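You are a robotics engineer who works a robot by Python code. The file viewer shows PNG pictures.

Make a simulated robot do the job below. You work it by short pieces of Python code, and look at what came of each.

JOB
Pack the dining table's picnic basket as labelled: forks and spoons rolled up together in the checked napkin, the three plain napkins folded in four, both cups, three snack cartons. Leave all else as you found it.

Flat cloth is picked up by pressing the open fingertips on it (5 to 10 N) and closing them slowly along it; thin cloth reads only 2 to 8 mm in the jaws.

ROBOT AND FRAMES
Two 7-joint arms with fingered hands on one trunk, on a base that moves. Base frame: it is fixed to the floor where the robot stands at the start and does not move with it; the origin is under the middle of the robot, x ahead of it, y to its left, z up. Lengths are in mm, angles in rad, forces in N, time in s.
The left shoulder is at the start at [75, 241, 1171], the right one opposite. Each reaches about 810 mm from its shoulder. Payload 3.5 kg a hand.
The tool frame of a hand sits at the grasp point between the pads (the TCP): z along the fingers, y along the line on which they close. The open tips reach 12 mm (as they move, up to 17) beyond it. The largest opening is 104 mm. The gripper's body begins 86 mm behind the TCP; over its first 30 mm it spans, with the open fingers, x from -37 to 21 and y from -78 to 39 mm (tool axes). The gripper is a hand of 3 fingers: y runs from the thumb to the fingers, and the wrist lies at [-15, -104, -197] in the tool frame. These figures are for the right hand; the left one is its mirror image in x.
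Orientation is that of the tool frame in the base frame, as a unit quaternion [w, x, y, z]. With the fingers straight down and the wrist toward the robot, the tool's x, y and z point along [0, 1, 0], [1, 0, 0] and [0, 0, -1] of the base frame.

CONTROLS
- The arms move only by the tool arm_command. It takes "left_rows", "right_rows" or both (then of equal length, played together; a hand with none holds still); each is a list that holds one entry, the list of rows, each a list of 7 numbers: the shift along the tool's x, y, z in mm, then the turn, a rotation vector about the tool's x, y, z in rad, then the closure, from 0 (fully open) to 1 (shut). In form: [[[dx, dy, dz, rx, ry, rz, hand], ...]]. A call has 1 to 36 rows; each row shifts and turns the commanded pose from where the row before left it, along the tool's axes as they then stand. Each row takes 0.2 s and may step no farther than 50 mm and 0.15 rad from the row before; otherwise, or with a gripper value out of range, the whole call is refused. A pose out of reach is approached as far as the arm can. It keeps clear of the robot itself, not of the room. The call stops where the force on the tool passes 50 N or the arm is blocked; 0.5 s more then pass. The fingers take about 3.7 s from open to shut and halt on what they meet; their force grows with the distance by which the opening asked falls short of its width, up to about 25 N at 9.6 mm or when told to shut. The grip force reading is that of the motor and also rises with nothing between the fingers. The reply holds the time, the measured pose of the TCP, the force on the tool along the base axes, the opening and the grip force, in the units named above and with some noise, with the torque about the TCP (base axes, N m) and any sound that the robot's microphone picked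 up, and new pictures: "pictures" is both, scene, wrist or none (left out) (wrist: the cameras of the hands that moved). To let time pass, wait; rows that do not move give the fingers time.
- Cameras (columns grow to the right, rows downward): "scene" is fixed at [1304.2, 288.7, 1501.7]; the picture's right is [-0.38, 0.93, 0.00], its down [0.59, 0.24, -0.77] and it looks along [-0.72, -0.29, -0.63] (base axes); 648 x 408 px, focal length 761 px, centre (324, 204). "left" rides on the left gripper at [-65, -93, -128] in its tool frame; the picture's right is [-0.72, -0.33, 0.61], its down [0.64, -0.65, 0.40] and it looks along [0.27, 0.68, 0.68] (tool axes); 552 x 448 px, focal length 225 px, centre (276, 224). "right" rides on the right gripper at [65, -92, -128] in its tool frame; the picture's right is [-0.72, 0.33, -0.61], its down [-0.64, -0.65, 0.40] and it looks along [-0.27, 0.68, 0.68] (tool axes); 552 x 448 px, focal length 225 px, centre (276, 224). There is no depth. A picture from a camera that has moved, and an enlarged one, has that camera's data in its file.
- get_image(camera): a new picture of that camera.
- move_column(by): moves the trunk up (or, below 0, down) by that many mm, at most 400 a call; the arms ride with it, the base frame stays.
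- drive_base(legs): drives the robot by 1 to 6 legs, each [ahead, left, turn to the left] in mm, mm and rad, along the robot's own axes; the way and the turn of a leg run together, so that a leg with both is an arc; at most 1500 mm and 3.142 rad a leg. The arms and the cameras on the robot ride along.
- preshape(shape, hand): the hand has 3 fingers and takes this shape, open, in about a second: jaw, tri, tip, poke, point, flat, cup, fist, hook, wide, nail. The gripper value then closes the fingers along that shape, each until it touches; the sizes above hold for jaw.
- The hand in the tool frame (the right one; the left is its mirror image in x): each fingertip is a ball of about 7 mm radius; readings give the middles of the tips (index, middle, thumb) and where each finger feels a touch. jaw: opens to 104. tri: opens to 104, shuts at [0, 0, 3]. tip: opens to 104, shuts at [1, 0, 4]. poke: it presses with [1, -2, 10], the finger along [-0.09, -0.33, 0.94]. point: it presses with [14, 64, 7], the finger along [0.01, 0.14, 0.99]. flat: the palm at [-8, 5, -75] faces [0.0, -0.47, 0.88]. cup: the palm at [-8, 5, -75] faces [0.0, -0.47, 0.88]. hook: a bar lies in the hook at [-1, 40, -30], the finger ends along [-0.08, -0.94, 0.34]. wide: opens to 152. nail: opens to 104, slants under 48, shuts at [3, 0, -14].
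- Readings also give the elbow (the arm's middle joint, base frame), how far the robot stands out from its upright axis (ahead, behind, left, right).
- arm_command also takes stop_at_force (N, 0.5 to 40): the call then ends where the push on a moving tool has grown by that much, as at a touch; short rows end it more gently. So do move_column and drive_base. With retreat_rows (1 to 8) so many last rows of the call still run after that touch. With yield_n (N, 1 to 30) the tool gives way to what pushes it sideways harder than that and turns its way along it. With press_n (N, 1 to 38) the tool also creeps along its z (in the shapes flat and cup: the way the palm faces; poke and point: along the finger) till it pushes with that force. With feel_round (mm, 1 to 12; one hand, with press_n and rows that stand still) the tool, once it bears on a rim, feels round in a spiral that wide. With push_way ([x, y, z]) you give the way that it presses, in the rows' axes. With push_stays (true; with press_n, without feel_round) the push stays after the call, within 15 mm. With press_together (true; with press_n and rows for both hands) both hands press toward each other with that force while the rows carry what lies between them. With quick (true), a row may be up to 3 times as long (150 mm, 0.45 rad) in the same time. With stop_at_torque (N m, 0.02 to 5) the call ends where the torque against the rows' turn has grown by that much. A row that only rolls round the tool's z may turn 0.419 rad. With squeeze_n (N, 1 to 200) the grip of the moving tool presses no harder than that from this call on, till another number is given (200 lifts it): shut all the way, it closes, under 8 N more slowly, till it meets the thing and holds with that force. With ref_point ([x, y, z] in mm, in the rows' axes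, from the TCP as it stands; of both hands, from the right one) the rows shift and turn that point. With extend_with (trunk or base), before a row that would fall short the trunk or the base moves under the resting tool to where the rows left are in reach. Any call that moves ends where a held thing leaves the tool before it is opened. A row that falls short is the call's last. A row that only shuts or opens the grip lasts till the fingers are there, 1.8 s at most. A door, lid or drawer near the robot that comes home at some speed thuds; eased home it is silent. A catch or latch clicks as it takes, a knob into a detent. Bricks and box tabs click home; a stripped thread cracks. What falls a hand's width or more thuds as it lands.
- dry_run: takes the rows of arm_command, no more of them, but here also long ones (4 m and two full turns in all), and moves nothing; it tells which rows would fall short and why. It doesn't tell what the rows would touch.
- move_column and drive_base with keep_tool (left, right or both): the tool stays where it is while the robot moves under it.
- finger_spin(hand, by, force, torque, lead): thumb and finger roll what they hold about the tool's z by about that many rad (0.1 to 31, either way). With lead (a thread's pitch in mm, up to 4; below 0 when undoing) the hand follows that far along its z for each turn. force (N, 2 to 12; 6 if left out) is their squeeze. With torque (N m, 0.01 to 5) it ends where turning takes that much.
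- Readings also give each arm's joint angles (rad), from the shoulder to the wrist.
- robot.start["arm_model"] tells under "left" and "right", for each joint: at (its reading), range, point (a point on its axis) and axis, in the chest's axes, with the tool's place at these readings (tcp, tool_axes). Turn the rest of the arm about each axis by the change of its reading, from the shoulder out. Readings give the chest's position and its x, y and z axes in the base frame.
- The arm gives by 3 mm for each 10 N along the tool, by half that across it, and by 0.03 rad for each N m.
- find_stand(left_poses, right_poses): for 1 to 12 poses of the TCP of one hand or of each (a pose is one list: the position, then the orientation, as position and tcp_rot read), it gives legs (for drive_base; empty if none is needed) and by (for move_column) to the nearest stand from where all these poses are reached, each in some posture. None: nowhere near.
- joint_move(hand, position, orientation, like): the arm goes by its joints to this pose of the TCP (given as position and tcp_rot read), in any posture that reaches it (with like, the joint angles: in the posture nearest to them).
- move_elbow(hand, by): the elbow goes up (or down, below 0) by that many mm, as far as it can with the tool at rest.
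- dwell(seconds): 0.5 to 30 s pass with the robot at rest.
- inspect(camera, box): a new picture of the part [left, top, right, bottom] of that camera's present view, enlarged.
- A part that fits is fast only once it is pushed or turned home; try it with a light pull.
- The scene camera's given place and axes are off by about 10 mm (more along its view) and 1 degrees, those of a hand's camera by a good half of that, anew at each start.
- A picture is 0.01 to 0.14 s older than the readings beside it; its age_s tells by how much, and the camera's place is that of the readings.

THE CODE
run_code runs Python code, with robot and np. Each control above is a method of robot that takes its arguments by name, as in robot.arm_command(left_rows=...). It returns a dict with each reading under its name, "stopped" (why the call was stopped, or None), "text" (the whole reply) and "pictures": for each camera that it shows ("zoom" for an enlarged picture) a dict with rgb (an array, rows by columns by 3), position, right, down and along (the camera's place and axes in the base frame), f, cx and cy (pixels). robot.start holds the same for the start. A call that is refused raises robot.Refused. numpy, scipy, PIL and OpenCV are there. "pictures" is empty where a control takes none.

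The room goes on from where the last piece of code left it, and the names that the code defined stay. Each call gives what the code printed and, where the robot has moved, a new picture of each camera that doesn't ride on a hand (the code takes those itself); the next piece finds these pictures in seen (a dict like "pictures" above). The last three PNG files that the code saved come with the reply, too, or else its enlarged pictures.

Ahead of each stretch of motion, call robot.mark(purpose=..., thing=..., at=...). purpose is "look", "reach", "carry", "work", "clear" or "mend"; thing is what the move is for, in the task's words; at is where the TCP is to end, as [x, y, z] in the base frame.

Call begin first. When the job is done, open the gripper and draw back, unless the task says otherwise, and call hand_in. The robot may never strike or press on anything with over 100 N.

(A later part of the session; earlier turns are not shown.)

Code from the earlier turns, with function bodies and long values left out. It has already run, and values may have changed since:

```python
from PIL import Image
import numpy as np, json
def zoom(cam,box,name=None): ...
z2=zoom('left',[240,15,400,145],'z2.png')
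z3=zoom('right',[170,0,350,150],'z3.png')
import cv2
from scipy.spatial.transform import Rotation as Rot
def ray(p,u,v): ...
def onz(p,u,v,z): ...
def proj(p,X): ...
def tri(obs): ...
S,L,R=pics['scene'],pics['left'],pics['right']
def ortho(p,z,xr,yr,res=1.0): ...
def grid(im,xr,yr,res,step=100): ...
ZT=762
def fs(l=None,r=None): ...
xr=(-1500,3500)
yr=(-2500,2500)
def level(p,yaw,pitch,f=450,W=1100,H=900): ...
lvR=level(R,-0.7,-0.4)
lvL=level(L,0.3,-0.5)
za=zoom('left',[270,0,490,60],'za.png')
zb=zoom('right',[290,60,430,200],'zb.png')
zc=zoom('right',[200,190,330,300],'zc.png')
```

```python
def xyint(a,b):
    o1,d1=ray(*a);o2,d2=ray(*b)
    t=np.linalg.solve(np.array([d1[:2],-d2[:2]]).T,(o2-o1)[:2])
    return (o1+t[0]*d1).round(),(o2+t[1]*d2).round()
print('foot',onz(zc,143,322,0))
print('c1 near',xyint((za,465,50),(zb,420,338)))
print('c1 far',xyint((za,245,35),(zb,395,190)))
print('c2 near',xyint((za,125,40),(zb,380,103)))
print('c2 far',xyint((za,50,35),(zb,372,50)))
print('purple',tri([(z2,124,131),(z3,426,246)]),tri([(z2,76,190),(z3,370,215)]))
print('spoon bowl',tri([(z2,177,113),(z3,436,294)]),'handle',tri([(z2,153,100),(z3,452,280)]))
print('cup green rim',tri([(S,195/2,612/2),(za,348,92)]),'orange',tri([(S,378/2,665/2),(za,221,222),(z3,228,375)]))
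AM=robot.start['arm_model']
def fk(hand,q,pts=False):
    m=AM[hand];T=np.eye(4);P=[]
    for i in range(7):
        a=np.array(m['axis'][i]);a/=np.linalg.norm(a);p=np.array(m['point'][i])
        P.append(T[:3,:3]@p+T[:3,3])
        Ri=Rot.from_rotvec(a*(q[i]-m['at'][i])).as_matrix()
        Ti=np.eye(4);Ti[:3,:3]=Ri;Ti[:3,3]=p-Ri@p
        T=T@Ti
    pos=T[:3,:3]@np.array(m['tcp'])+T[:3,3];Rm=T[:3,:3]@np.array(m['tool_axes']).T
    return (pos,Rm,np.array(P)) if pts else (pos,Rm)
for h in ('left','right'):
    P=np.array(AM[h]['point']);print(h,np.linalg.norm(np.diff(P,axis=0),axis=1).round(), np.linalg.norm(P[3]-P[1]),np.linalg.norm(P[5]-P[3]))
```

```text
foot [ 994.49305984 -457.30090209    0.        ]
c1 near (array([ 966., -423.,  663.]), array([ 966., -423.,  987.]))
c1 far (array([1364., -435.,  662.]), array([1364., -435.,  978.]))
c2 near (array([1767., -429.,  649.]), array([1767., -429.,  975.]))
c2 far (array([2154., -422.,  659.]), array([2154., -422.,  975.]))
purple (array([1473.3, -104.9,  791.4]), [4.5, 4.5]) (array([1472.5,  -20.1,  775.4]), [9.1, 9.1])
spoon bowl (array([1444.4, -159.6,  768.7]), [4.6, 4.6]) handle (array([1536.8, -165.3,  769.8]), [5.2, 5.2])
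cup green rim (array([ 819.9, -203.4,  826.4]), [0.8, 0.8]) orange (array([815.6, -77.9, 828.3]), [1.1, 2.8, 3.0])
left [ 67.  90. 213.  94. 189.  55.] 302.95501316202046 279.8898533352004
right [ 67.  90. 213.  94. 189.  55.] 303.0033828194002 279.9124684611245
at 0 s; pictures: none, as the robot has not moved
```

```python
for uv in [(545,48),(410,52),(212,43),(190,55)]:
    print(uv,onz(za,*uv,0).round())
print('R cab',onz(lvR,640,597,0).round(),onz(lvR,680,565,0).round(),'wheel',onz(lvR,694,628,0).round(),onz(lvR,802,628,0).round(),'mat',onz(lvR,540,680,0).round())
o,d=ray(S,440,85);print('chest bottom',[(o+d*(x-o[0])/d[0]).round() for x in (80,120,160)])
st=dict(robot.start)
def q2R(q): return Rot.from_quat([q[1],q[2],q[3],q[0]]).as_matrix()
def R2q(R):
    q=Rot.from_matrix(R).as_quat();return [float(q[3]),float(q[0]),float(q[1]),float(q[2])]
R0=np.array([[0,1,0],[1,0,0],[0,0,-1.]]).T
def ori(yaw=0,tilt=0,side=0):
    # yaw about base z (deg); tilt>0: fingers point toward tool +y (ahead); side: about the tool y
    return Rot.from_euler('z',yaw,degrees=True).as_matrix()@R0@Rot.from_euler('x',-tilt,degrees=True).as_matrix()@Rot.from_euler('y',side,degrees=True).as_matrix()
print(ori(0,30).round(2),ori(0,0,20).round(2))
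def pose(h): return np.array(st[h+'_position'],float),q2R(st[h+'_tcp_rot'])
def torows(p0,Rr,seq):
    rows=[];p=np.array(p0,float);Rc=Rr.copy()
    for P,Rn,g in seq:
        d=Rc.T@(np.array(P)-p);rv=Rot.from_matrix(Rc.T@Rn).as_rotvec()
        rows.append([float(x) for x in d]+[float(x) for x in rv]+[float(np.clip(g,0,1))]);p=np.array(P,float);Rc=Rn
    return rows
p,Rr=pose('right')
r=robot.dry_run(right_rows=[torows(p,Rr,[([700,-200,900],ori(),0)])])
print(r.keys());print(r['text'])
r=robot.dry_run(right_rows=[torows(p,Rr,[([900,-200,780],ori(),0)])])
print(r['text'])
for P,h in (([1530,-165,768],'r'),([1480,-60,775],'l')):
    print(fs(**{h:[P+R2q(ori(90))]}))
print(fs(r=[[1530,-165,768]+R2q(ori(180))],l=[[1480,-60,775]+R2q(ori(70))]))
```

```text
(545, 48) [ 1614. -1167.     0.]
(410, 52) [ 1967. -1141.     0.]
(212, 43) [ 2917. -1139.     0.]
(190, 55) [ 2992. -1083.     0.]
R cab [ 1144. -1200.     0.] [ 1160. -1465.     0.] wheel [  935. -1220.     0.] [  707. -1491.     0.] mat [1106. -709.    0.]
chest bottom [array([ 80.,  24., 780.]), array([120.,  32., 803.]), array([160.,  41., 827.])]
[[ 0.    0.87  0.5 ]
 [ 1.    0.    0.  ]
 [ 0.    0.5  -0.87]] [[ 0.    1.    0.  ]
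 [ 0.94  0.    0.34]
 [ 0.34  0.   -0.94]]
dict_keys(['stopped', 'text', 'every row is in reach', 'right fingertips at the last pose, as now bent (base frame)', 'pictures'])
every row is in reach
right fingertips at the last pose, as now bent (base frame): [[758.0, -194.0, 897.0], [759.0, -211.0, 896.0], [641.0, -200.0, 898.0]]
right hand would fall short: row 1 (row 1: the arm is stretched; short by 167.0 mm and 0.0 rad; no clear posture reaches the last pose from here; it does with the base 200.0 mm ahead and 0.0 to the left and the trunk moved by -150.0; with extend_with the robot looks for a place from which the rows are in reach)
right fingertips at the last pose, as now bent (base frame): [[958.0, -194.0, 777.0], [959.0, -211.0, 776.0], [841.0, -200.0, 778.0]]
legs: [[975.0, -750.0, 0.0], [0.0, 0.0, 1.571]]
by: -200.0
legs: [[1050.0, -750.0, 0.0]]
by: -100.0
legs: None
by: None
at 0 s; pictures: scene
```

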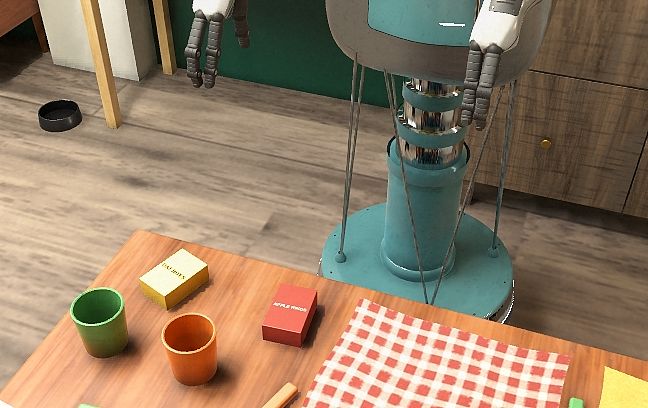

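```python
za1=zoom('right',[280,55,335,110],'za.png')
zb1=zoom('left',[250,35,305,85],'zb.png')
zc1=zoom('scene',[290,280,460,408],'zc.png')
```

```text
za.png (448, 552, 3) 1829.3 19.4 1376.6
zb.png (448, 552, 3) 2012.2 262.6 1693.4
zc.png (408, 648, 3) 2426.8 161.4 -242.2
at 0 s; pictures: za.png, zb.png, zc.png
```

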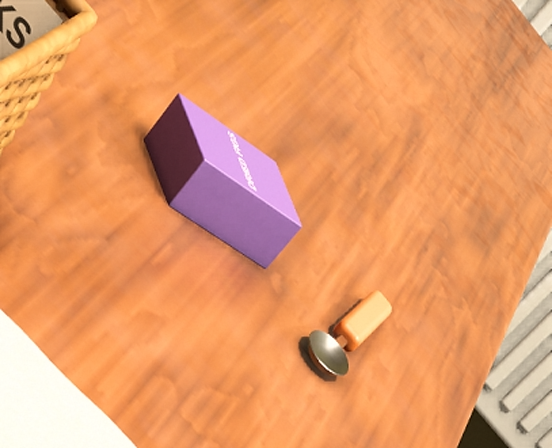

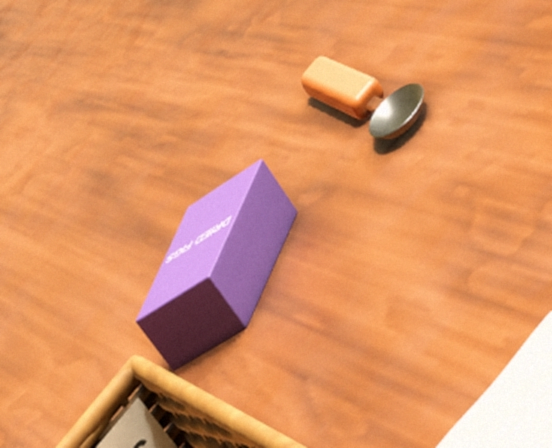

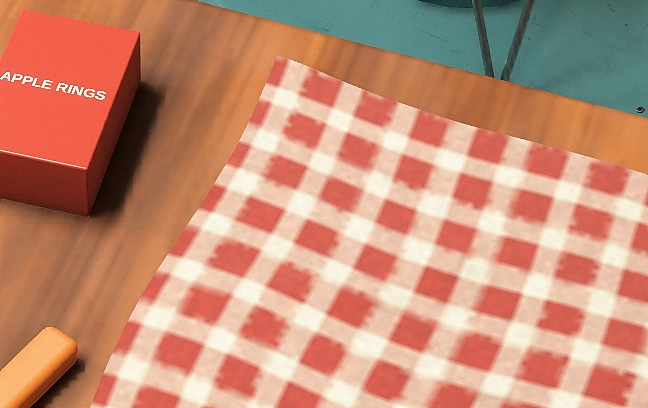

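```python
from scipy.spatial.transform import Slerp
for a,b in (((206,160),(211,277)),((179,94),(137,321)),((301,226),(262,160)),((274,160),(188,207))):
    print('purple',tri([(za1,*a),(zb1,*b)]))
grip={'left':0.0,'right':0.0}
LOG=[]
def upd(r):
    for k,v in r.items():
        if k not in('pictures','text'): st[k]=v
    LOG.append({k:v for k,v in r.items() if k not in('pictures','text')})
    return r
def show(r=None,hands=('left','right')):
    if r is not None and r.get('stopped'): print('STOPPED:',r['stopped'])
    if r is not None:
        for k in r:
            if k not in robot.start and k not in('pictures',): print(' *',k,':',r[k])
    for h in hands:
        Rr=q2R(st[h+'_tcp_rot'])
        print(h[0].upper(),'p',st[h+'_position'],'z',Rr[:,2].round(2),'y',Rr[:,1].round(2),'F',st[h+'_contact_force'],'op',st[h+'_opening'],'gf',st[h+'_finger_force'],'elb',st[h+'_elbow'],'q',np.round(st[h+'_joint angles'],2).tolist())
    print('base',st['robot x, y, heading'],'chest',st['chest position'],np.round(st['chest axes'][0],3),'t',st['clock'])
def prep(h,wps,start=None):
    p,Rr=start if start is not None else pose(h);g=grip[h];W=[(p,Rr,g)]
    for w in wps:
        w=list(w)+[None]*(3-len(w))
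        p=np.array(w[0],float) if w[0] is not None else p
        Rr=w[1] if w[1] is not None else Rr
        g=w[2] if w[2] is not None else g
        W.append((p,Rr,g))
    return W
def costs(W,v,w):
    return np.array([max(np.linalg.norm(b[0]-a[0])/v,Rot.from_matrix(a[1].T@b[1]).magnitude()/w,abs(b[2]-a[2])/0.06,1e-3) for a,b in zip(W[:-1],W[1:])])
def sample(W,c,n,smooth=True):
    T=np.r_[0,np.cumsum(c)];T/=T[-1]
    sl=Slerp(T,Rot.from_matrix([w[1] for w in W]));P=np.array([w[0] for w in W]);G=np.array([w[2] for w in W])
    out=[]
    if smooth and n>=4:
        m=n-1.5
        for i in range(1,n+1):
            ts=np.clip((i-np.linspace(0,1.5,7))/m,0,1)
            out.append((np.array([np.interp(ts,T,P[:,k]).mean() for k in range(3)]),sl(ts).mean().as_matrix(),np.interp(ts,T,G).mean()))
    else:
        for i in range(1,n+1):
            t=min(i/n,1);out.append((np.array([np.interp(t,T,P[:,k]) for k in range(3)]),sl([t]).as_matrix()[0],np.interp(t,T,G)))
    return out
def plan(left=None,right=None,v=42,w=0.13,smooth=True,hold=0,start={}):
    Ws={h:prep(h,x,start.get(h)) for h,x in(('left',left),('right',right)) if x}
    cs={h:costs(W,v,w) for h,W in Ws.items()}
    n=int(np.ceil(max(c.sum() for c in cs.values())-1e-6));n=max(n,1)
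    if smooth and n>=3: n+=2
    else: smooth=False
    rows={}
    for h,W in Ws.items():
        seq=sample(W,cs[h],n,smooth);seq+= [seq[-1]]*hold
        rows[h]=torows(W[0][0],W[0][1],seq)
    return rows
def send(rows,**kw):
    n=len(next(iter(rows.values())));r=None
    for i in range(0,n,36):
        r=upd(robot.arm_command(**{h+'_rows':[x[i:i+36]] for h,x in rows.items()},**kw))
        for h,x in rows.items(): grip[h]=x[i:i+36][-1][6]
        if r['stopped']: break
    return r
def dry(rows):
    if len(next(iter(rows.values())))>36: print('more than 36 rows')
    r=robot.dry_run(**{h+'_rows':[x[:36]] for h,x in rows.items()})
    t=[l for l in r['text'].split('\n') if 'fingertips' not in l]
    return ' | '.join(t)
def go(left=None,right=None,v=42,w=0.13,smooth=True,hold=0,check=True,start={},**kw):
    rows=plan(left,right,v,w,smooth,hold,start)
    if check:
        t=dry(rows)
        if 'fall short' in t: raise RuntimeError(t)
    r=send(rows,**kw);show(r,tuple(rows));return r
def legto(x,y,th,frm=None):
    x0,y0,t0=frm if frm is not None else st['robot x, y, heading']
    d=np.array([[np.cos(t0),np.sin(t0)],[-np.sin(t0),np.cos(t0)]])@np.array([x-x0,y-y0]);a=th-t0
    if abs(a)>1e-4:
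        V=np.array([[np.sin(a),-(1-np.cos(a))],[1-np.cos(a),np.sin(a)]])/a;d=np.linalg.solve(V,d)
    return [float(d[0]),float(d[1]),float(a)]
def drive(*goals,**kw):
    frm=st['robot x, y, heading'];legs=[]
    for g in goals: legs.append(legto(*g,frm=frm));frm=g
    r=upd(robot.drive_base(legs=legs,**kw));show(r);return r
def pic(c):
    return robot.get_image(camera=c)['pictures'][c]
def save(p,name,k=2):
    im=p['rgb'] if isinstance(p,dict) else p
    Image.fromarray(im).resize((int(im.shape[1]*k),int(im.shape[0]*k)),Image.LANCZOS).save(name)
for tl in (15,30):
    print(dry(plan(left=[([480,200,1110],ori(0,tl),0.55)],right=[([480,-200,1110],ori(0,tl),0.1)])))
```

```text
purple (array([1434.4,  -52.1,  788.1]), [4.8, 4.8])
purple (array([1473.4,  -18.8,  787.3]), [4.4, 4.4])
purple (array([1481.3, -106.8,  789.2]), [4.6, 4.6])
purple (array([1515.6,  -73.3,  790.1]), [4.5, 4.5])
every row is in reach
left hand would fall short: row 10, 11 (row 10: joint 4 at its end (1 is at the shoulder); short by 9.0 mm and 0.052 rad; the last pose is in reach with the trunk moved by -100.0 mm; with extend_with the robot looks for a place from which the rows are in reach) | right hand would fall short: row 10, 11 (row 10: joint 4 at its end (1 is at the shoulder); short by 12.0 mm and 0.052 rad; the last pose is in reach with the trunk moved by -100.0 mm; with extend_with the robot looks for a place from which the rows are in reach)
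at 0 s; pictures: scene
```

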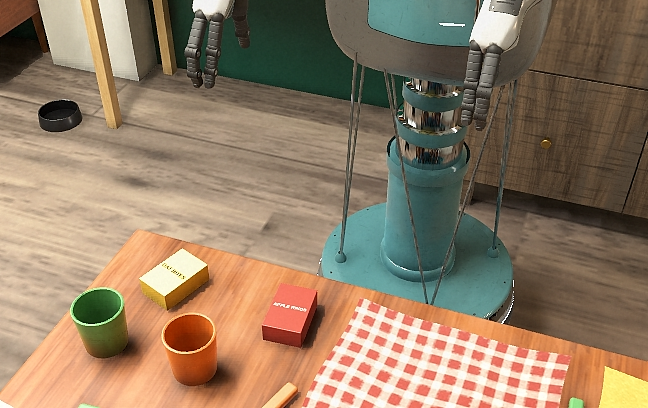

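```python
robot.mark(purpose='reach',thing='far spoon',at=[1535,-165,768])
go(left=[([520,200,1110],ori(0,20),0.3)],right=[([520,-200,1110],ori(0,20),0.1)])
r=drive((380,-780,np.pi/2))
L1,R1=pic('left'),pic('right')
save(level(R1,0.0,-0.45),'a.png',1);save(level(L1,0.8,-0.45),'b.png',1)
```

```text
* left joints allow a turn about the tool's z of : [4.014, -1.745]
 * right joints allow a turn about the tool's z of : [1.745, -4.014]
L p [520.3, 200.0, 1110.1] z [ 0.34  0.   -0.94] y [0.94 0.   0.34] F [1.3, -1.7, -1.6] op 70.4 gf 0.0 elb [278.0, 465.0, 1161.0] q [1.61, 0.92, -1.09, 2.28, 0.81, -1.61, 1.18]
R p [520.0, -200.2, 1110.0] z [ 0.34  0.   -0.94] y [ 0.94 -0.    0.34] F [0.0, 0.5, -1.3] op 92.1 gf 0.0 elb [287.0, -453.0, 1127.0] q [1.44, 0.85, -0.88, 2.29, 0.75, -1.7, 1.09]
base [1.0, 3.1, 0.004] chest [55.5, -0.1, 1174.2] [ 0.988  0.    -0.154] t 1.9
 * cut short : leg 1
L p [190.8, -270.1, 1109.9] z [-0.    0.34 -0.94] y [-0.01  0.94  0.34] F [2.3, 1.9, -1.4] op 73.1 gf 0.1 elb [-73.0, -513.0, 1161.0] q [1.61, 0.92, -1.09, 2.29, 0.81, -1.61, 1.18]
R p [590.6, -267.9, 1109.7] z [-0.    0.34 -0.94] y [-0.01  0.94  0.34] F [-0.7, 0.5, -1.0] op 92.1 gf 0.1 elb [845.0, -500.0, 1127.0] q [1.44, 0.85, -0.88, 2.29, 0.75, -1.7, 1.09]
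base [394.5, -789.4, 1.578] chest [393.1, -733.4, 1174.2] [-0.005  0.988 -0.154] t 7.2
at 7 s; pictures: scene, a.png, b.png
```

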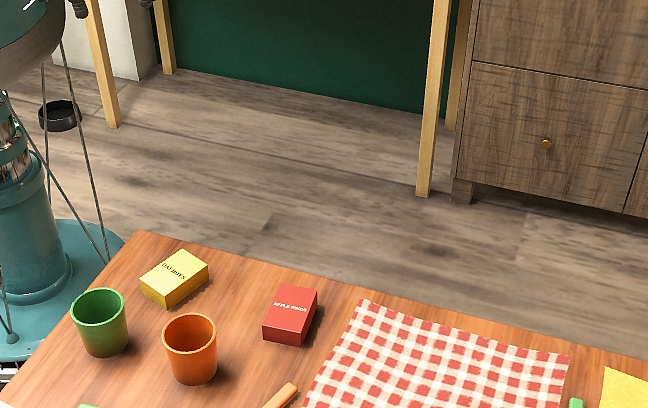

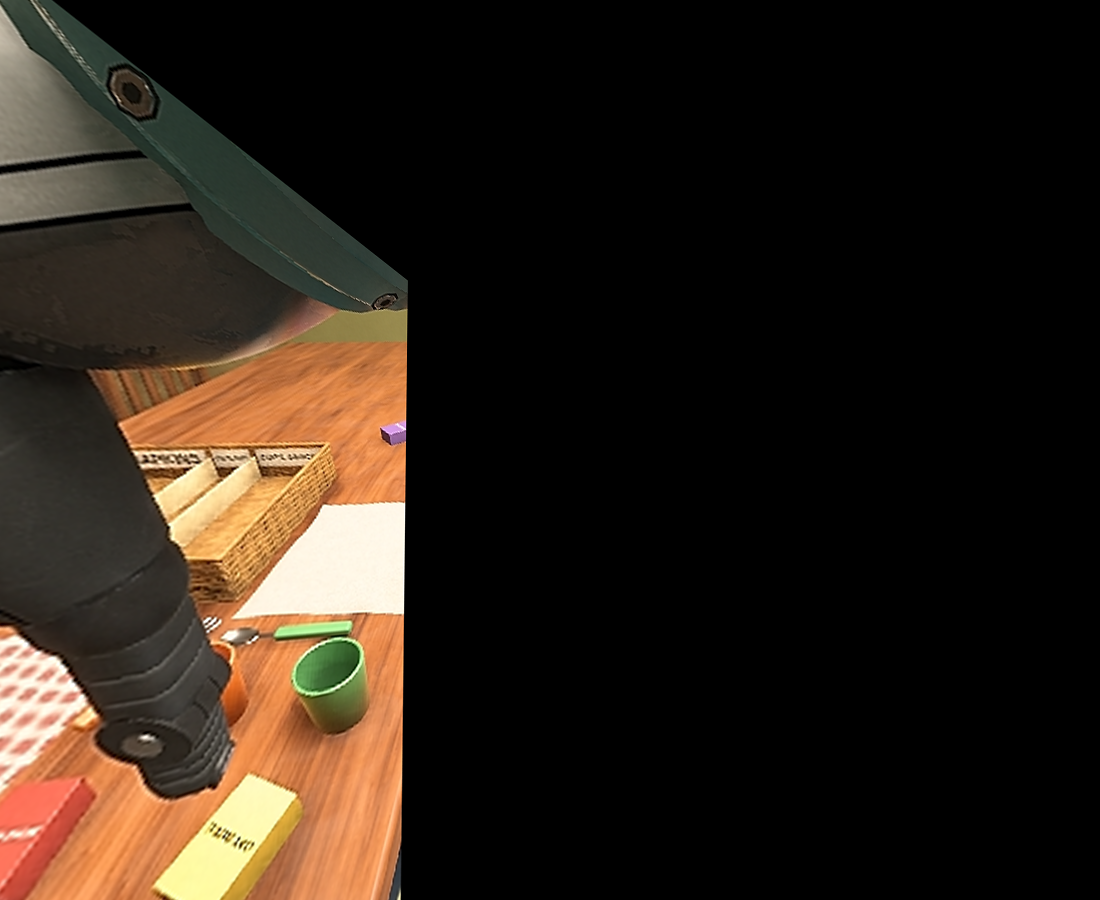

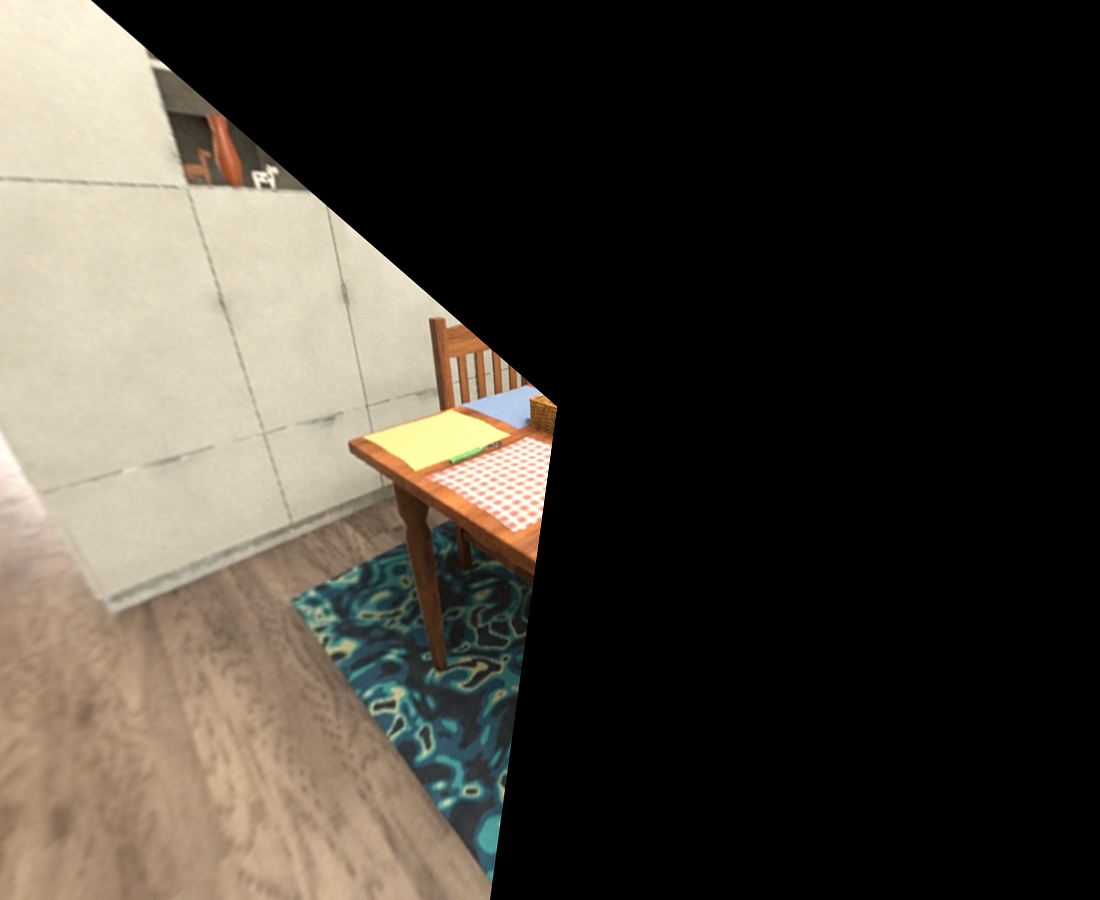

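```python
print(r['text'])
xr=(500,1700);yr=(-400,800)
save(grid(ortho(R1,ZT,xr,yr,1.2),xr,yr,1.2),'a.png',1);save(level(R1,1.2,-0.45),'b.png',1);save(grid(ortho(L1,ZT,xr,yr,1.2),xr,yr,1.2),'c.png',1)
```

```text
clock: 7.2
left_position: [190.8, -270.1, 1109.9]
left_tcp_rot: [-0.001, -0.004, 0.985, 0.174]
left_contact_force: [2.3, 1.9, -1.4]
left_ft_torque: [-0.02, 0.21, 0.23]
left_opening: 73.1
left_finger_force: 0.1
left_shape: jaw
left_fingertips: [[-6.1, 43.3, 3.8], [10.8, 44.2, 4.4], [-0.2, -44.0, 3.5]]
left_joint angles: [1.609, 0.92, -1.086, 2.286, 0.81, -1.609, 1.185]
left_elbow: [-73.0, -513.0, 1161.0]
right_position: [590.6, -267.9, 1109.7]
right_tcp_rot: [-0.001, -0.003, 0.985, 0.175]
right_contact_force: [-0.7, 0.5, -1.0]
right_ft_torque: [0.06, -0.07, -0.08]
right_opening: 92.1
right_finger_force: 0.1
right_shape: jaw
right_fingertips: [[6.1, 54.2, 4.3], [-10.9, 54.0, 4.3], [-0.2, -54.5, 3.1]]
right_joint angles: [1.436, 0.852, -0.881, 2.286, 0.75, -1.698, 1.087]
right_elbow: [845.0, -500.0, 1127.0]
trunk travel left (down, up): [-268.0, 486.0]
robot x, y, heading: [394.5, -789.4, 1.578]
stands out: [580.0, 240.0, 540.0, 530.0]
chest position: [393.1, -733.4, 1174.2]
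chest axes: [[-0.0049, 0.988, -0.1545], [-1.0, -0.005, -0.0002], [-0.001, 0.1545, 0.988]]
cut short: leg 1
at 7 s; pictures: a.png, b.png, c.png
```

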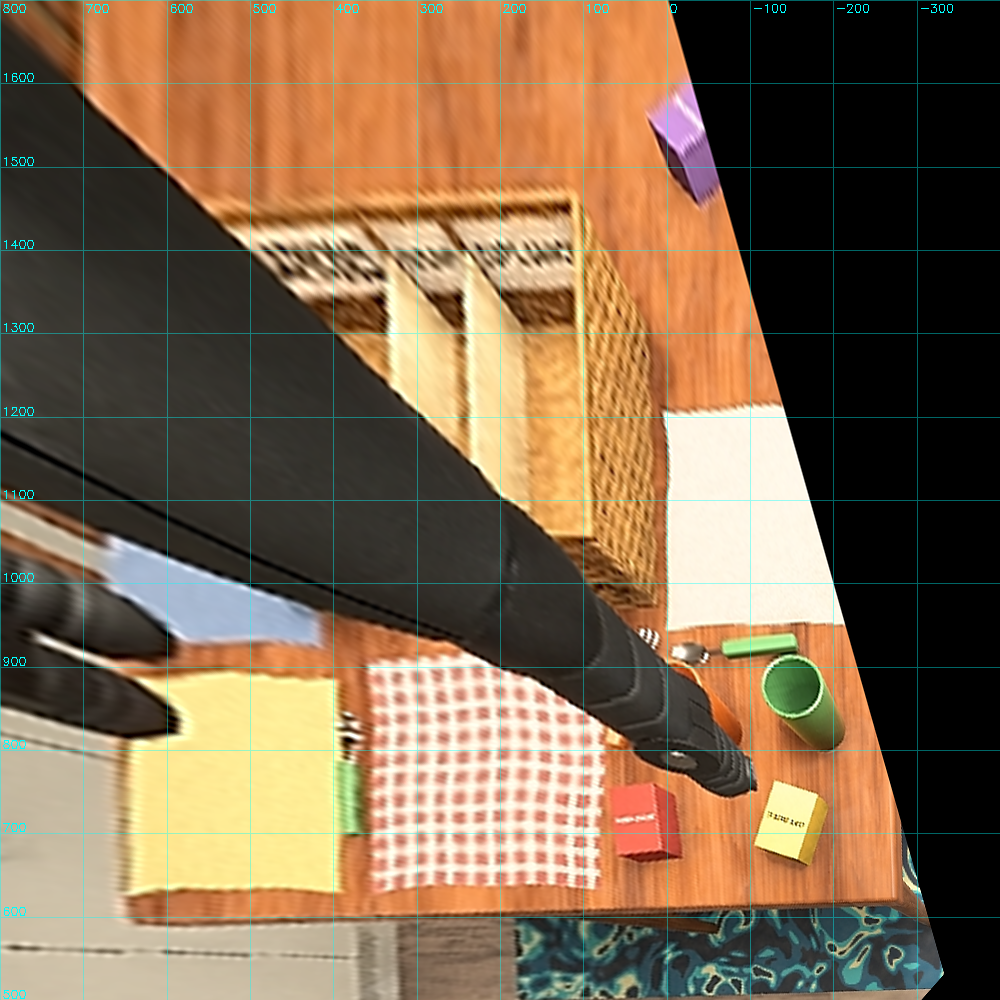

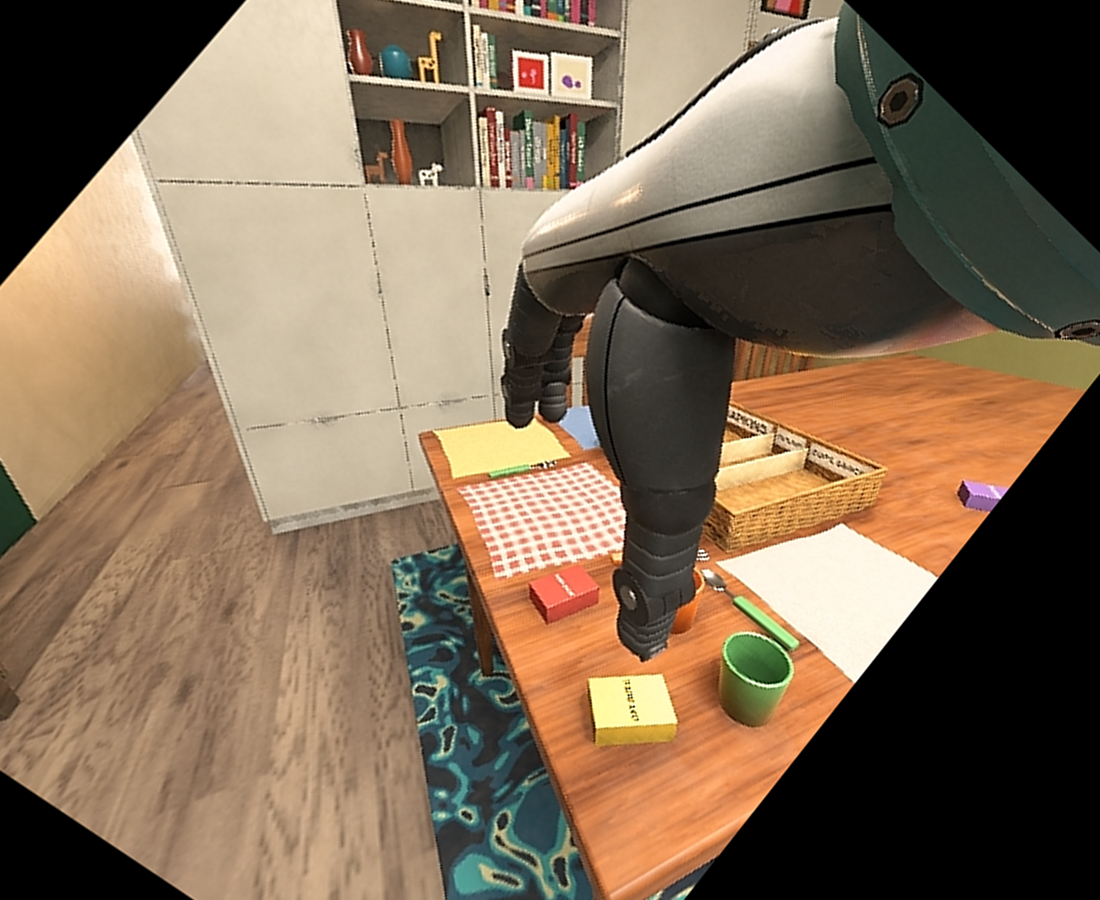

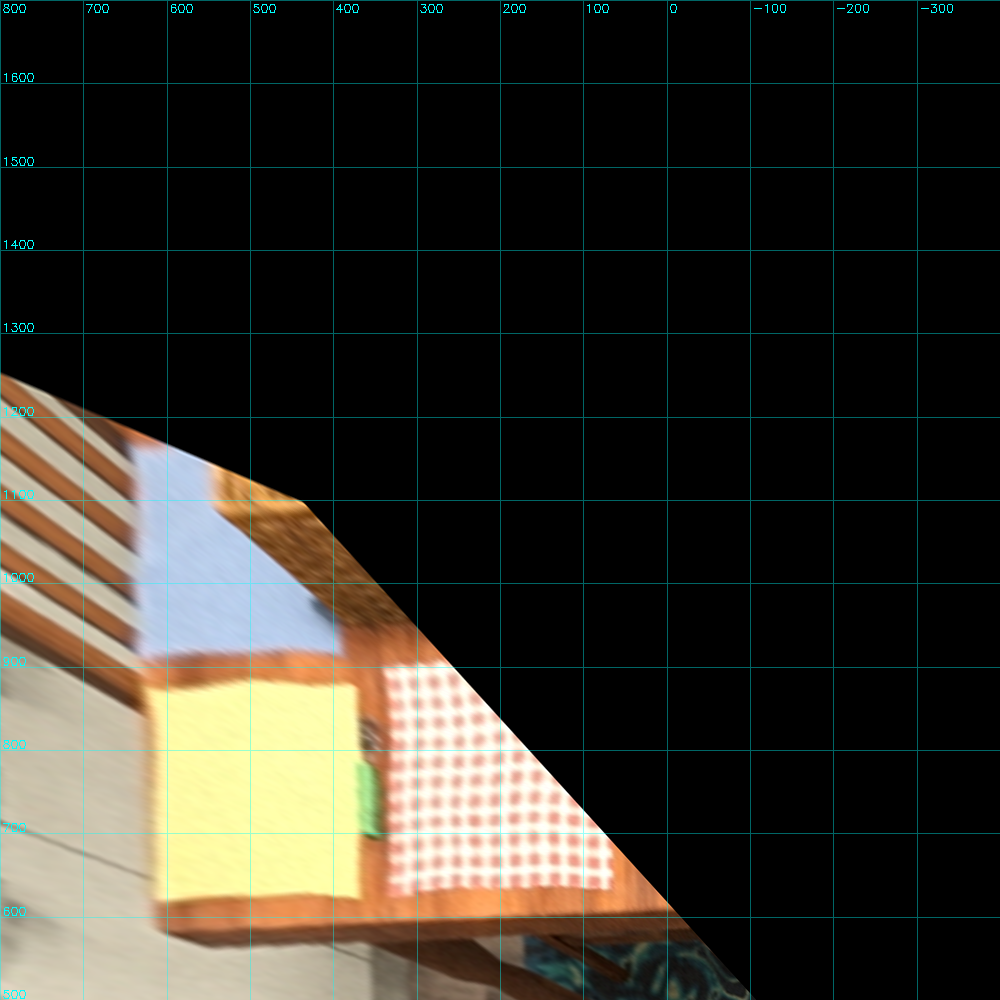

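```python
r=drive((1810,-770,np.pi/2))
L2,R2=pic('left'),pic('right')
xr=(900,2300);yr=(-600,800)
save(level(L2,1.9,-0.6),'a.png',1);save(level(R2,1.3,-0.6),'b.png',1);save(grid(ortho(L2,ZT,xr,yr,1.4),xr,yr,1.4),'c.png',1)
```

```text
L p [1576.1, -239.2, 1110.1] z [-0.01  0.34 -0.94] y [-0.02  0.94  0.34] F [2.2, 2.1, -1.5] op 73.1 gf 0.0 elb [1316.0, -487.0, 1161.0] q [1.61, 0.92, -1.09, 2.29, 0.81, -1.61, 1.18]
R p [1975.8, -229.6, 1109.6] z [-0.01  0.34 -0.94] y [-0.02  0.94  0.34] F [-0.1, -0.3, -1.0] op 92.1 gf 0.0 elb [2234.0, -457.0, 1127.0] q [1.44, 0.85, -0.88, 2.29, 0.75, -1.7, 1.09]
base [1786.7, -754.3, 1.6] chest [1786.9, -698.7, 1174.2] [-0.023  0.988 -0.154] t 14.0
at 14 s; pictures: scene, a.png, b.png, c.png
```

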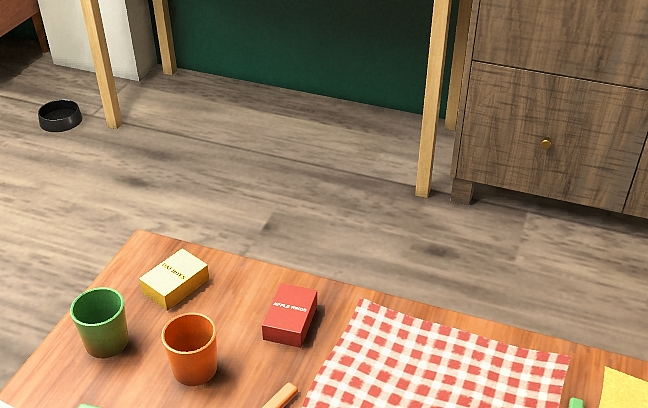

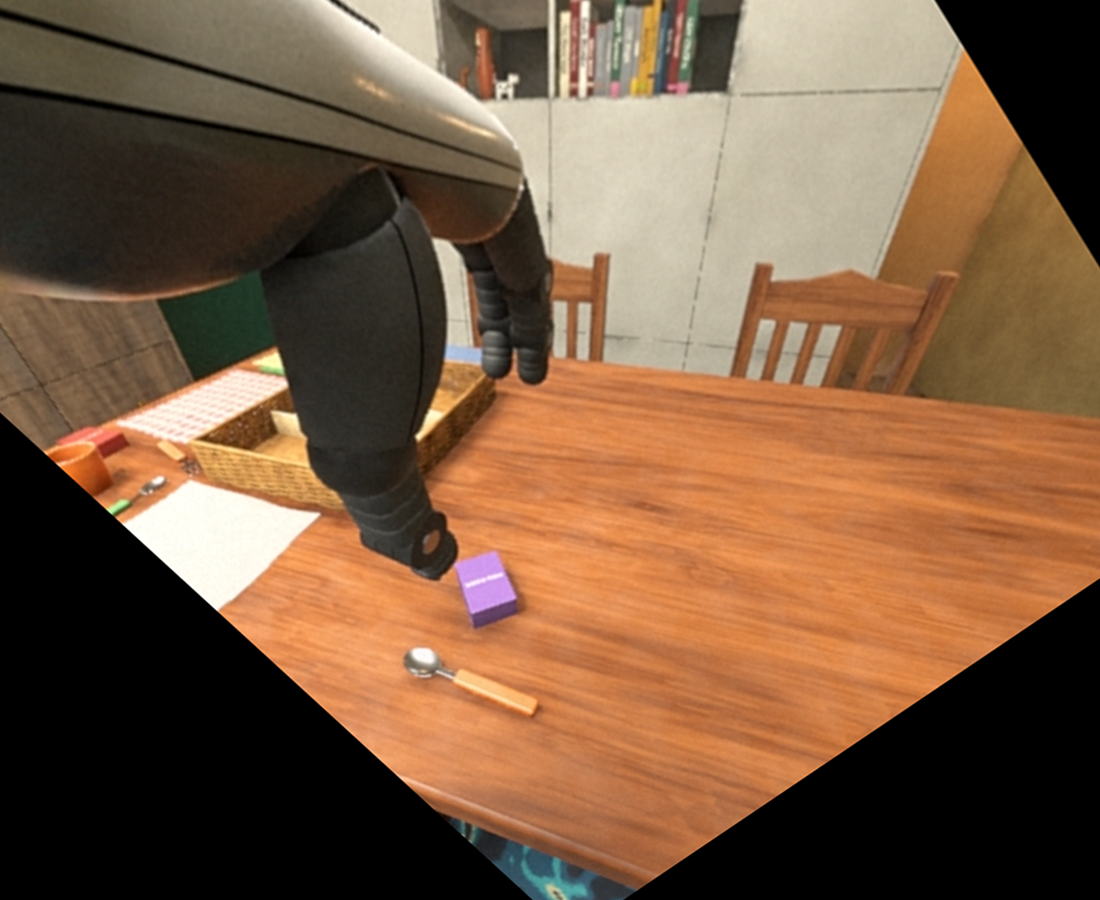

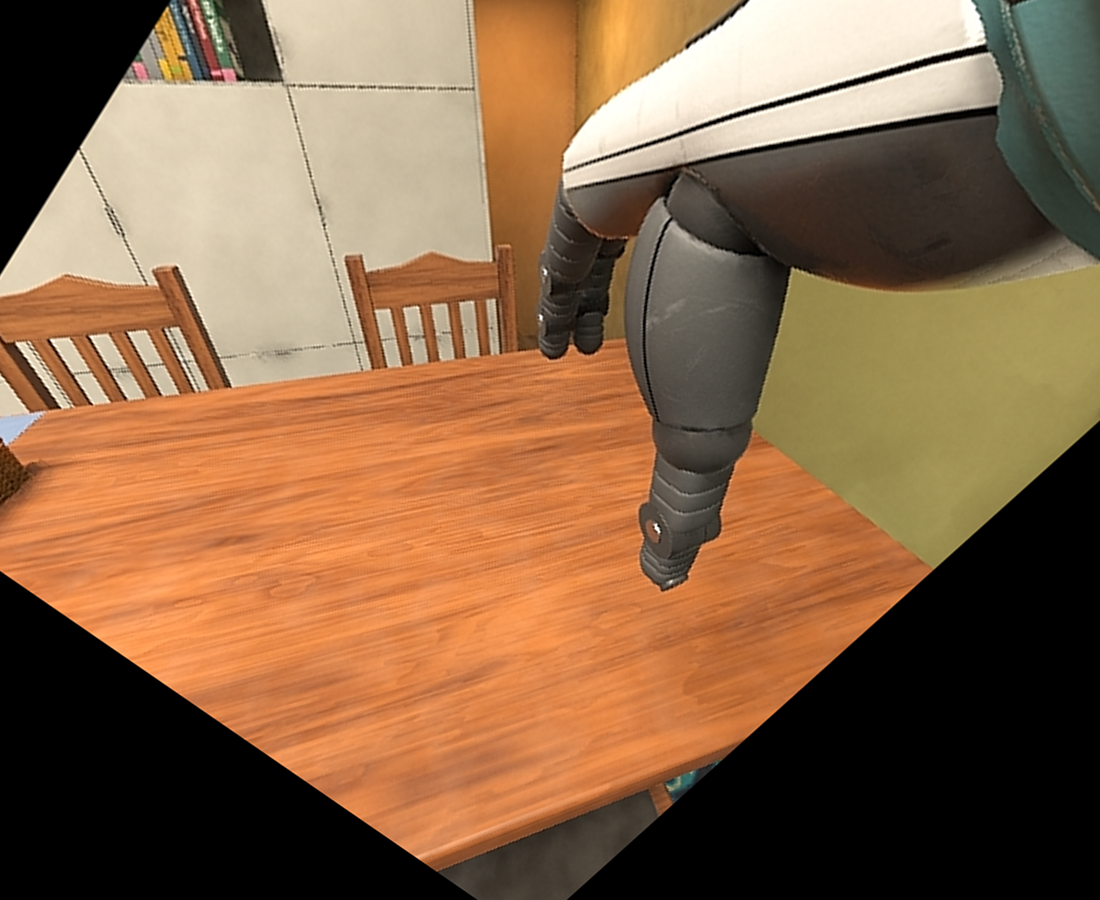

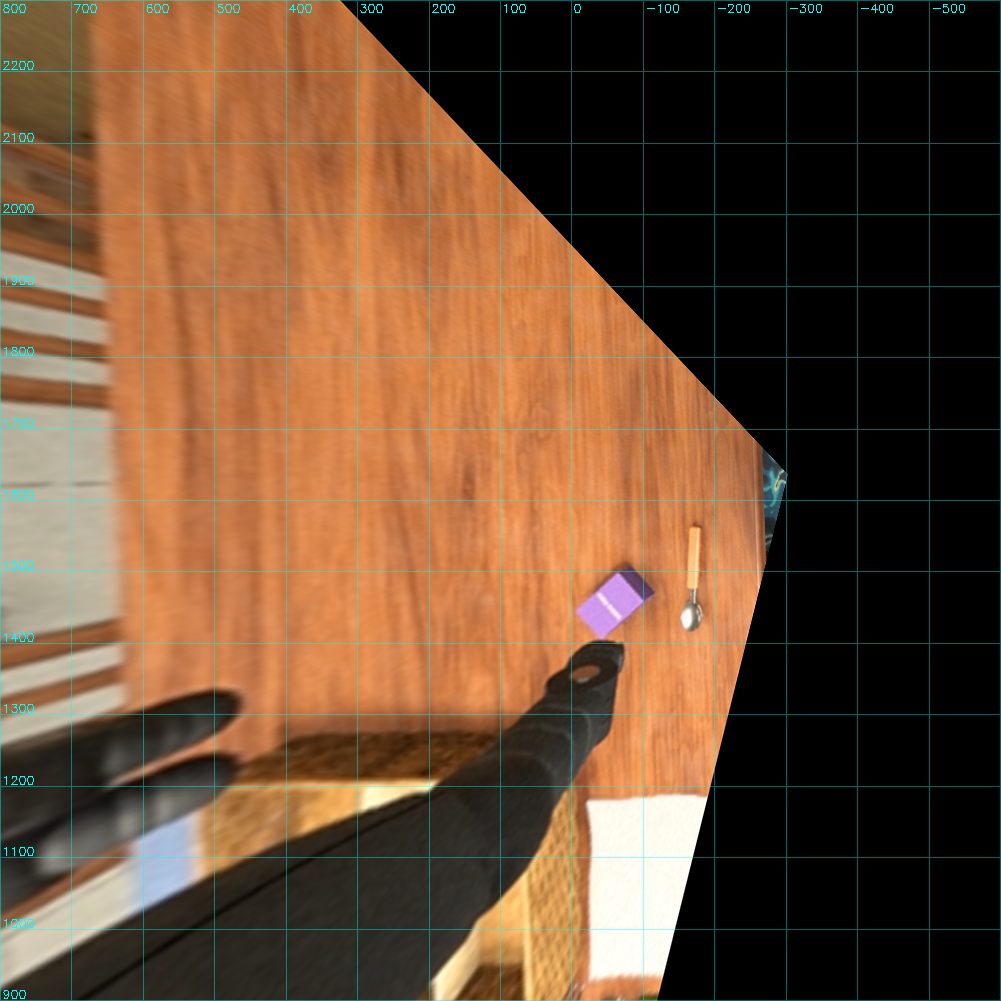

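```python
def cl(op): return float(np.clip(1-op/104,0,1))
def armpts(h):
    p,Rm,P=fk(h,st[h+'_joint angles'],True)
    C=np.array(st['chest axes']).T;c=np.array(st['chest position'])
    return (P@C.T+c).round()
go(left=[([1510,-180,930],ori(88,5),cl(50))])
print(armpts('left'))
L3=pic('left')
save(L3,'a.png')
xr=(1300,1700);yr=(-350,50)
save(grid(ortho(L3,ZT+8,xr,yr,0.5),xr,yr,0.5,50),'b.png',1);save(grid(ortho(L2,ZT+8,xr,yr,0.5),xr,yr,0.5,50),'c.png',1)
```

```text
* left joints allow a turn about the tool's z of : [2.269, -2.793]
L p [1509.4, -180.0, 929.6] z [ 0.01  0.09 -1.  ] y [0.03 1.   0.09] F [0.9, 0.9, -1.0] op 48.6 gf 0.0 elb [1306.0, -512.0, 1104.0] q [1.32, 0.98, -1.22, 1.87, 0.81, -1.13, 0.89]
base [1786.5, -754.3, 1.6] chest [1786.2, -698.7, 1173.8] [-0.023  0.988 -0.155] t 15.9
[[1612. -683. 1171.]
 [1545. -685. 1171.]
 [1469. -640. 1151.]
 [1306. -512. 1104.]
 [1351. -430. 1104.]
 [1489. -301. 1117.]
 [1490. -264. 1076.]]
at 16 s; pictures: scene, a.png, b.png, c.png
```

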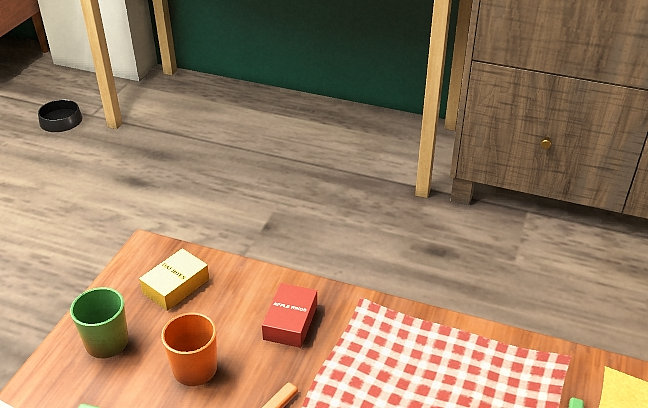

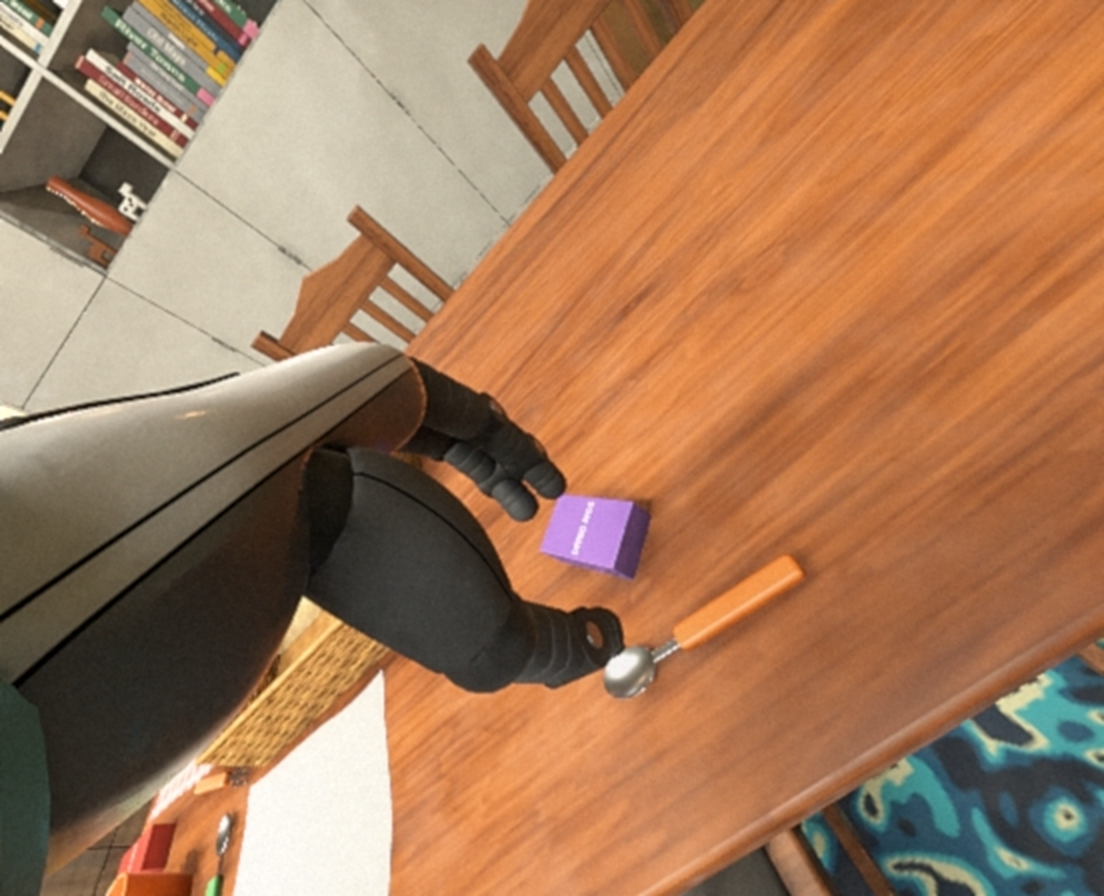

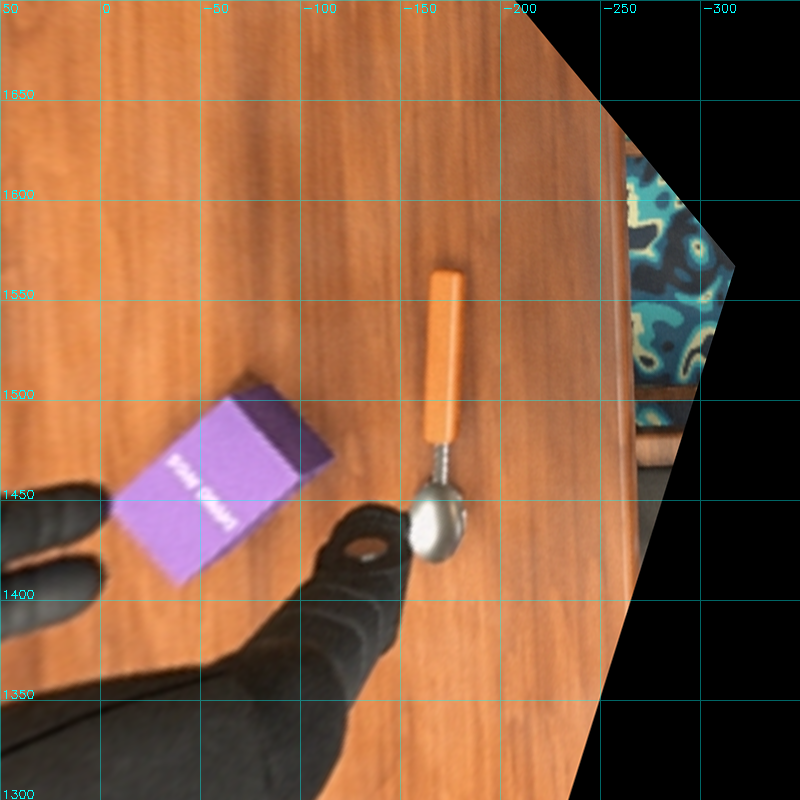

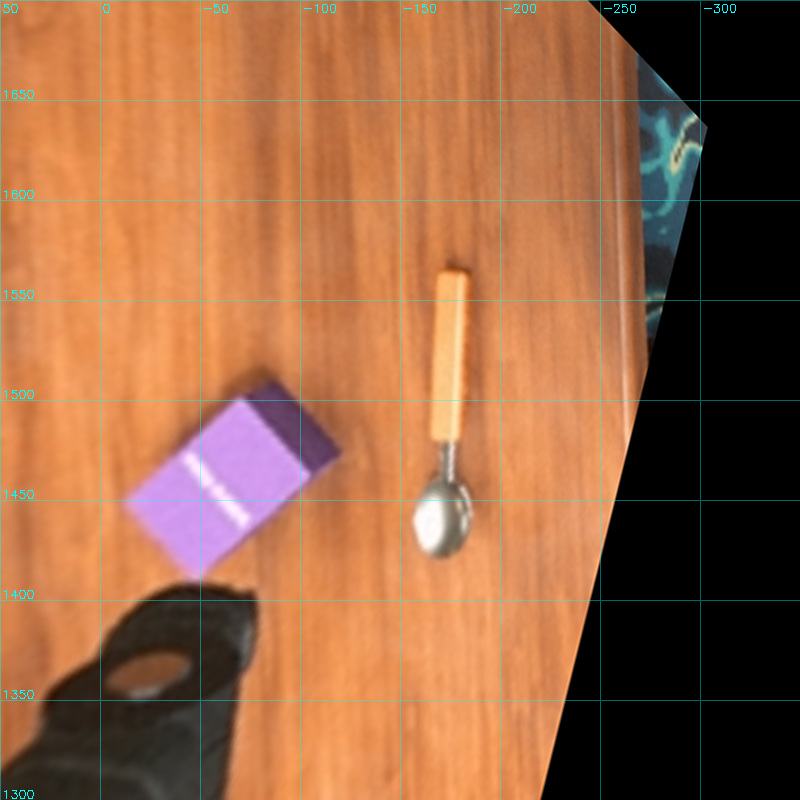

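```python
r=upd(robot.move_elbow(hand='left',by=90));show(r,['left']);print(armpts('left'))
go(left=[([1506,-173,850],ori(88,0),cl(45))])
print(armpts('left'));print(st['left_fingertips'])
```

```text
L p [1509.4, -180.0, 930.1] z [ 0.01  0.09 -1.  ] y [0.03 1.   0.09] F [0.5, 1.4, -1.1] op 49.0 gf 0.1 elb [1306.0, -500.0, 1189.0] q [1.87, 0.98, -1.94, 1.87, 0.89, -0.88, 1.15]
base [1786.5, -754.3, 1.6] chest [1786.4, -699.0, 1174.2] [-0.023  0.988 -0.154] t 17.3
[[1612. -683. 1171.]
 [1546. -685. 1171.]
 [1469. -637. 1178.]
 [1306. -500. 1189.]
 [1352. -422. 1166.]
 [1489. -301. 1117.]
 [1491. -264. 1076.]]
 * left joints allow a turn about the tool's z of : [0.349, -2.269]
L p [1506.6, -173.7, 849.7] z [-0.   -0.01 -1.  ] y [ 0.03  1.   -0.01] F [0.4, 0.8, -0.6] op 44.9 gf 0.0 elb [1327.0, -474.0, 1162.0] q [1.74, 0.87, -2.0, 1.68, 0.9, -0.77, 1.14]
base [1786.5, -754.3, 1.6] chest [1786.3, -698.9, 1174.2] [-0.023  0.988 -0.154] t 18.2
[[1612. -683. 1171.]
 [1545. -685. 1171.]
 [1475. -628. 1172.]
 [1328. -474. 1162.]
 [1365. -397. 1125.]
 [1489. -276. 1048.]
 [1490. -244. 1003.]]
[[-6.1, 29.3, 4.2], [11.1, 28.9, 4.3], [0.2, -30.9, 3.8]]
at 18 s; pictures: scene
```

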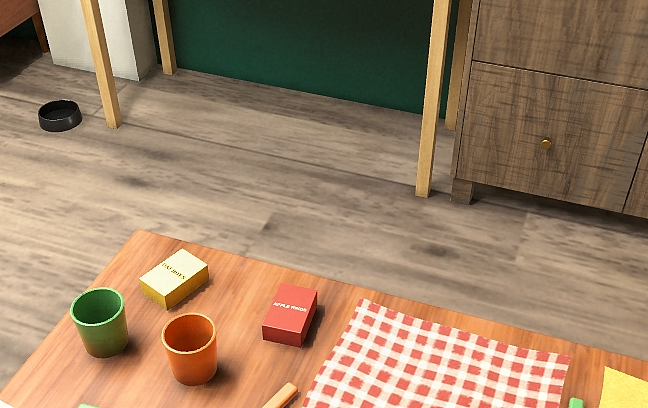

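```python
L4=pic('left')
xr=(1380,1620);yr=(-290,-50)
save(grid(ortho(L4,ZT+8,xr,yr,0.3),xr,yr,0.3,50),'b.png',1)
go(left=[([1505,-171,788],ori(88,0),cl(42))])
r=go(left=[([1505,-171,764],ori(88,0))],v=3,smooth=False,stop_at_force=3.5)
print(r['text'][-600:])
print(armpts('left'))
L5=pic('left');save(L5,'a.png')
```

```text
* left joints allow a turn about the tool's z of : [0.349, -2.094]
L p [1504.5, -170.2, 787.9] z [ 0.  0. -1.] y [0.03 1.   0.  ] F [0.4, 0.6, 0.5] op 41.8 gf 0.2 elb [1340.0, -467.0, 1126.0] q [1.57, 0.81, -1.98, 1.55, 0.75, -0.67, 1.22]
base [1786.5, -754.3, 1.6] chest [1786.3, -698.9, 1174.2] [-0.023  0.988 -0.154] t 19.1
STOPPED: stopped in row 5 (left hand): the force on the tool changed by as much as was asked; the commanded pose now lies on the row's line, as far along as the tool got
 * left_touch : [None, None, [-4.1, -33.2, 12.5]]
 * left joints allow a turn about the tool's z of : [0.349, -1.92]
 * stopped in row 5 (left hand) : the force on the tool changed by as much as was asked; the commanded pose now lies on the row's line, as far along as the tool got
L p [1505.1, -170.1, 782.0] z [ 0.  0. -1.] y [0.03 1.   0.  ] F [0.2, 0.6, 0.6] op 41.8 gf 0.0 elb [1341.0, -466.0, 1122.0] q [1.56, 0.8, -1.97, 1.54, 0.74, -0.66, 1.23]
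base [1786.5, -754.3, 1.598] chest [1786.4, -699.0, 1174.3] [-0.023  0.988 -0.154] t 20.6

right_joint angles: [1.436, 0.852, -0.881, 2.286, 0.75, -1.698, 1.087]
right_elbow: [2234.0, -457.0, 1127.0]
left joints allow a turn about the tool's z of: [0.349, -1.92]
trunk travel left (down, up): [-268.0, 486.0]
robot x, y, heading: [1786.5, -754.3, 1.598]
stands out: [660.0, 240.0, 510.0, 530.0]
chest position: [1786.4, -699.0, 1174.3]
chest axes: [[-0.0233, 0.9878, -0.154], [-0.9997, -0.0236, 0.0001], [-0.0036, 0.154, 0.9881]]
stopped in row 5 (left hand): the force on the tool changed by as much as was asked; the commanded pose now lies on the row's line, as far along as the tool got
[[1612. -683. 1171.]
 [1546. -685. 1171.]
 [1479. -625. 1161.]
 [1341. -467. 1122.]
 [1373. -393. 1074.]
 [1486. -274.  979.]
 [1487. -241.  936.]]
at 21 s; pictures: scene, b.png, a.png
```

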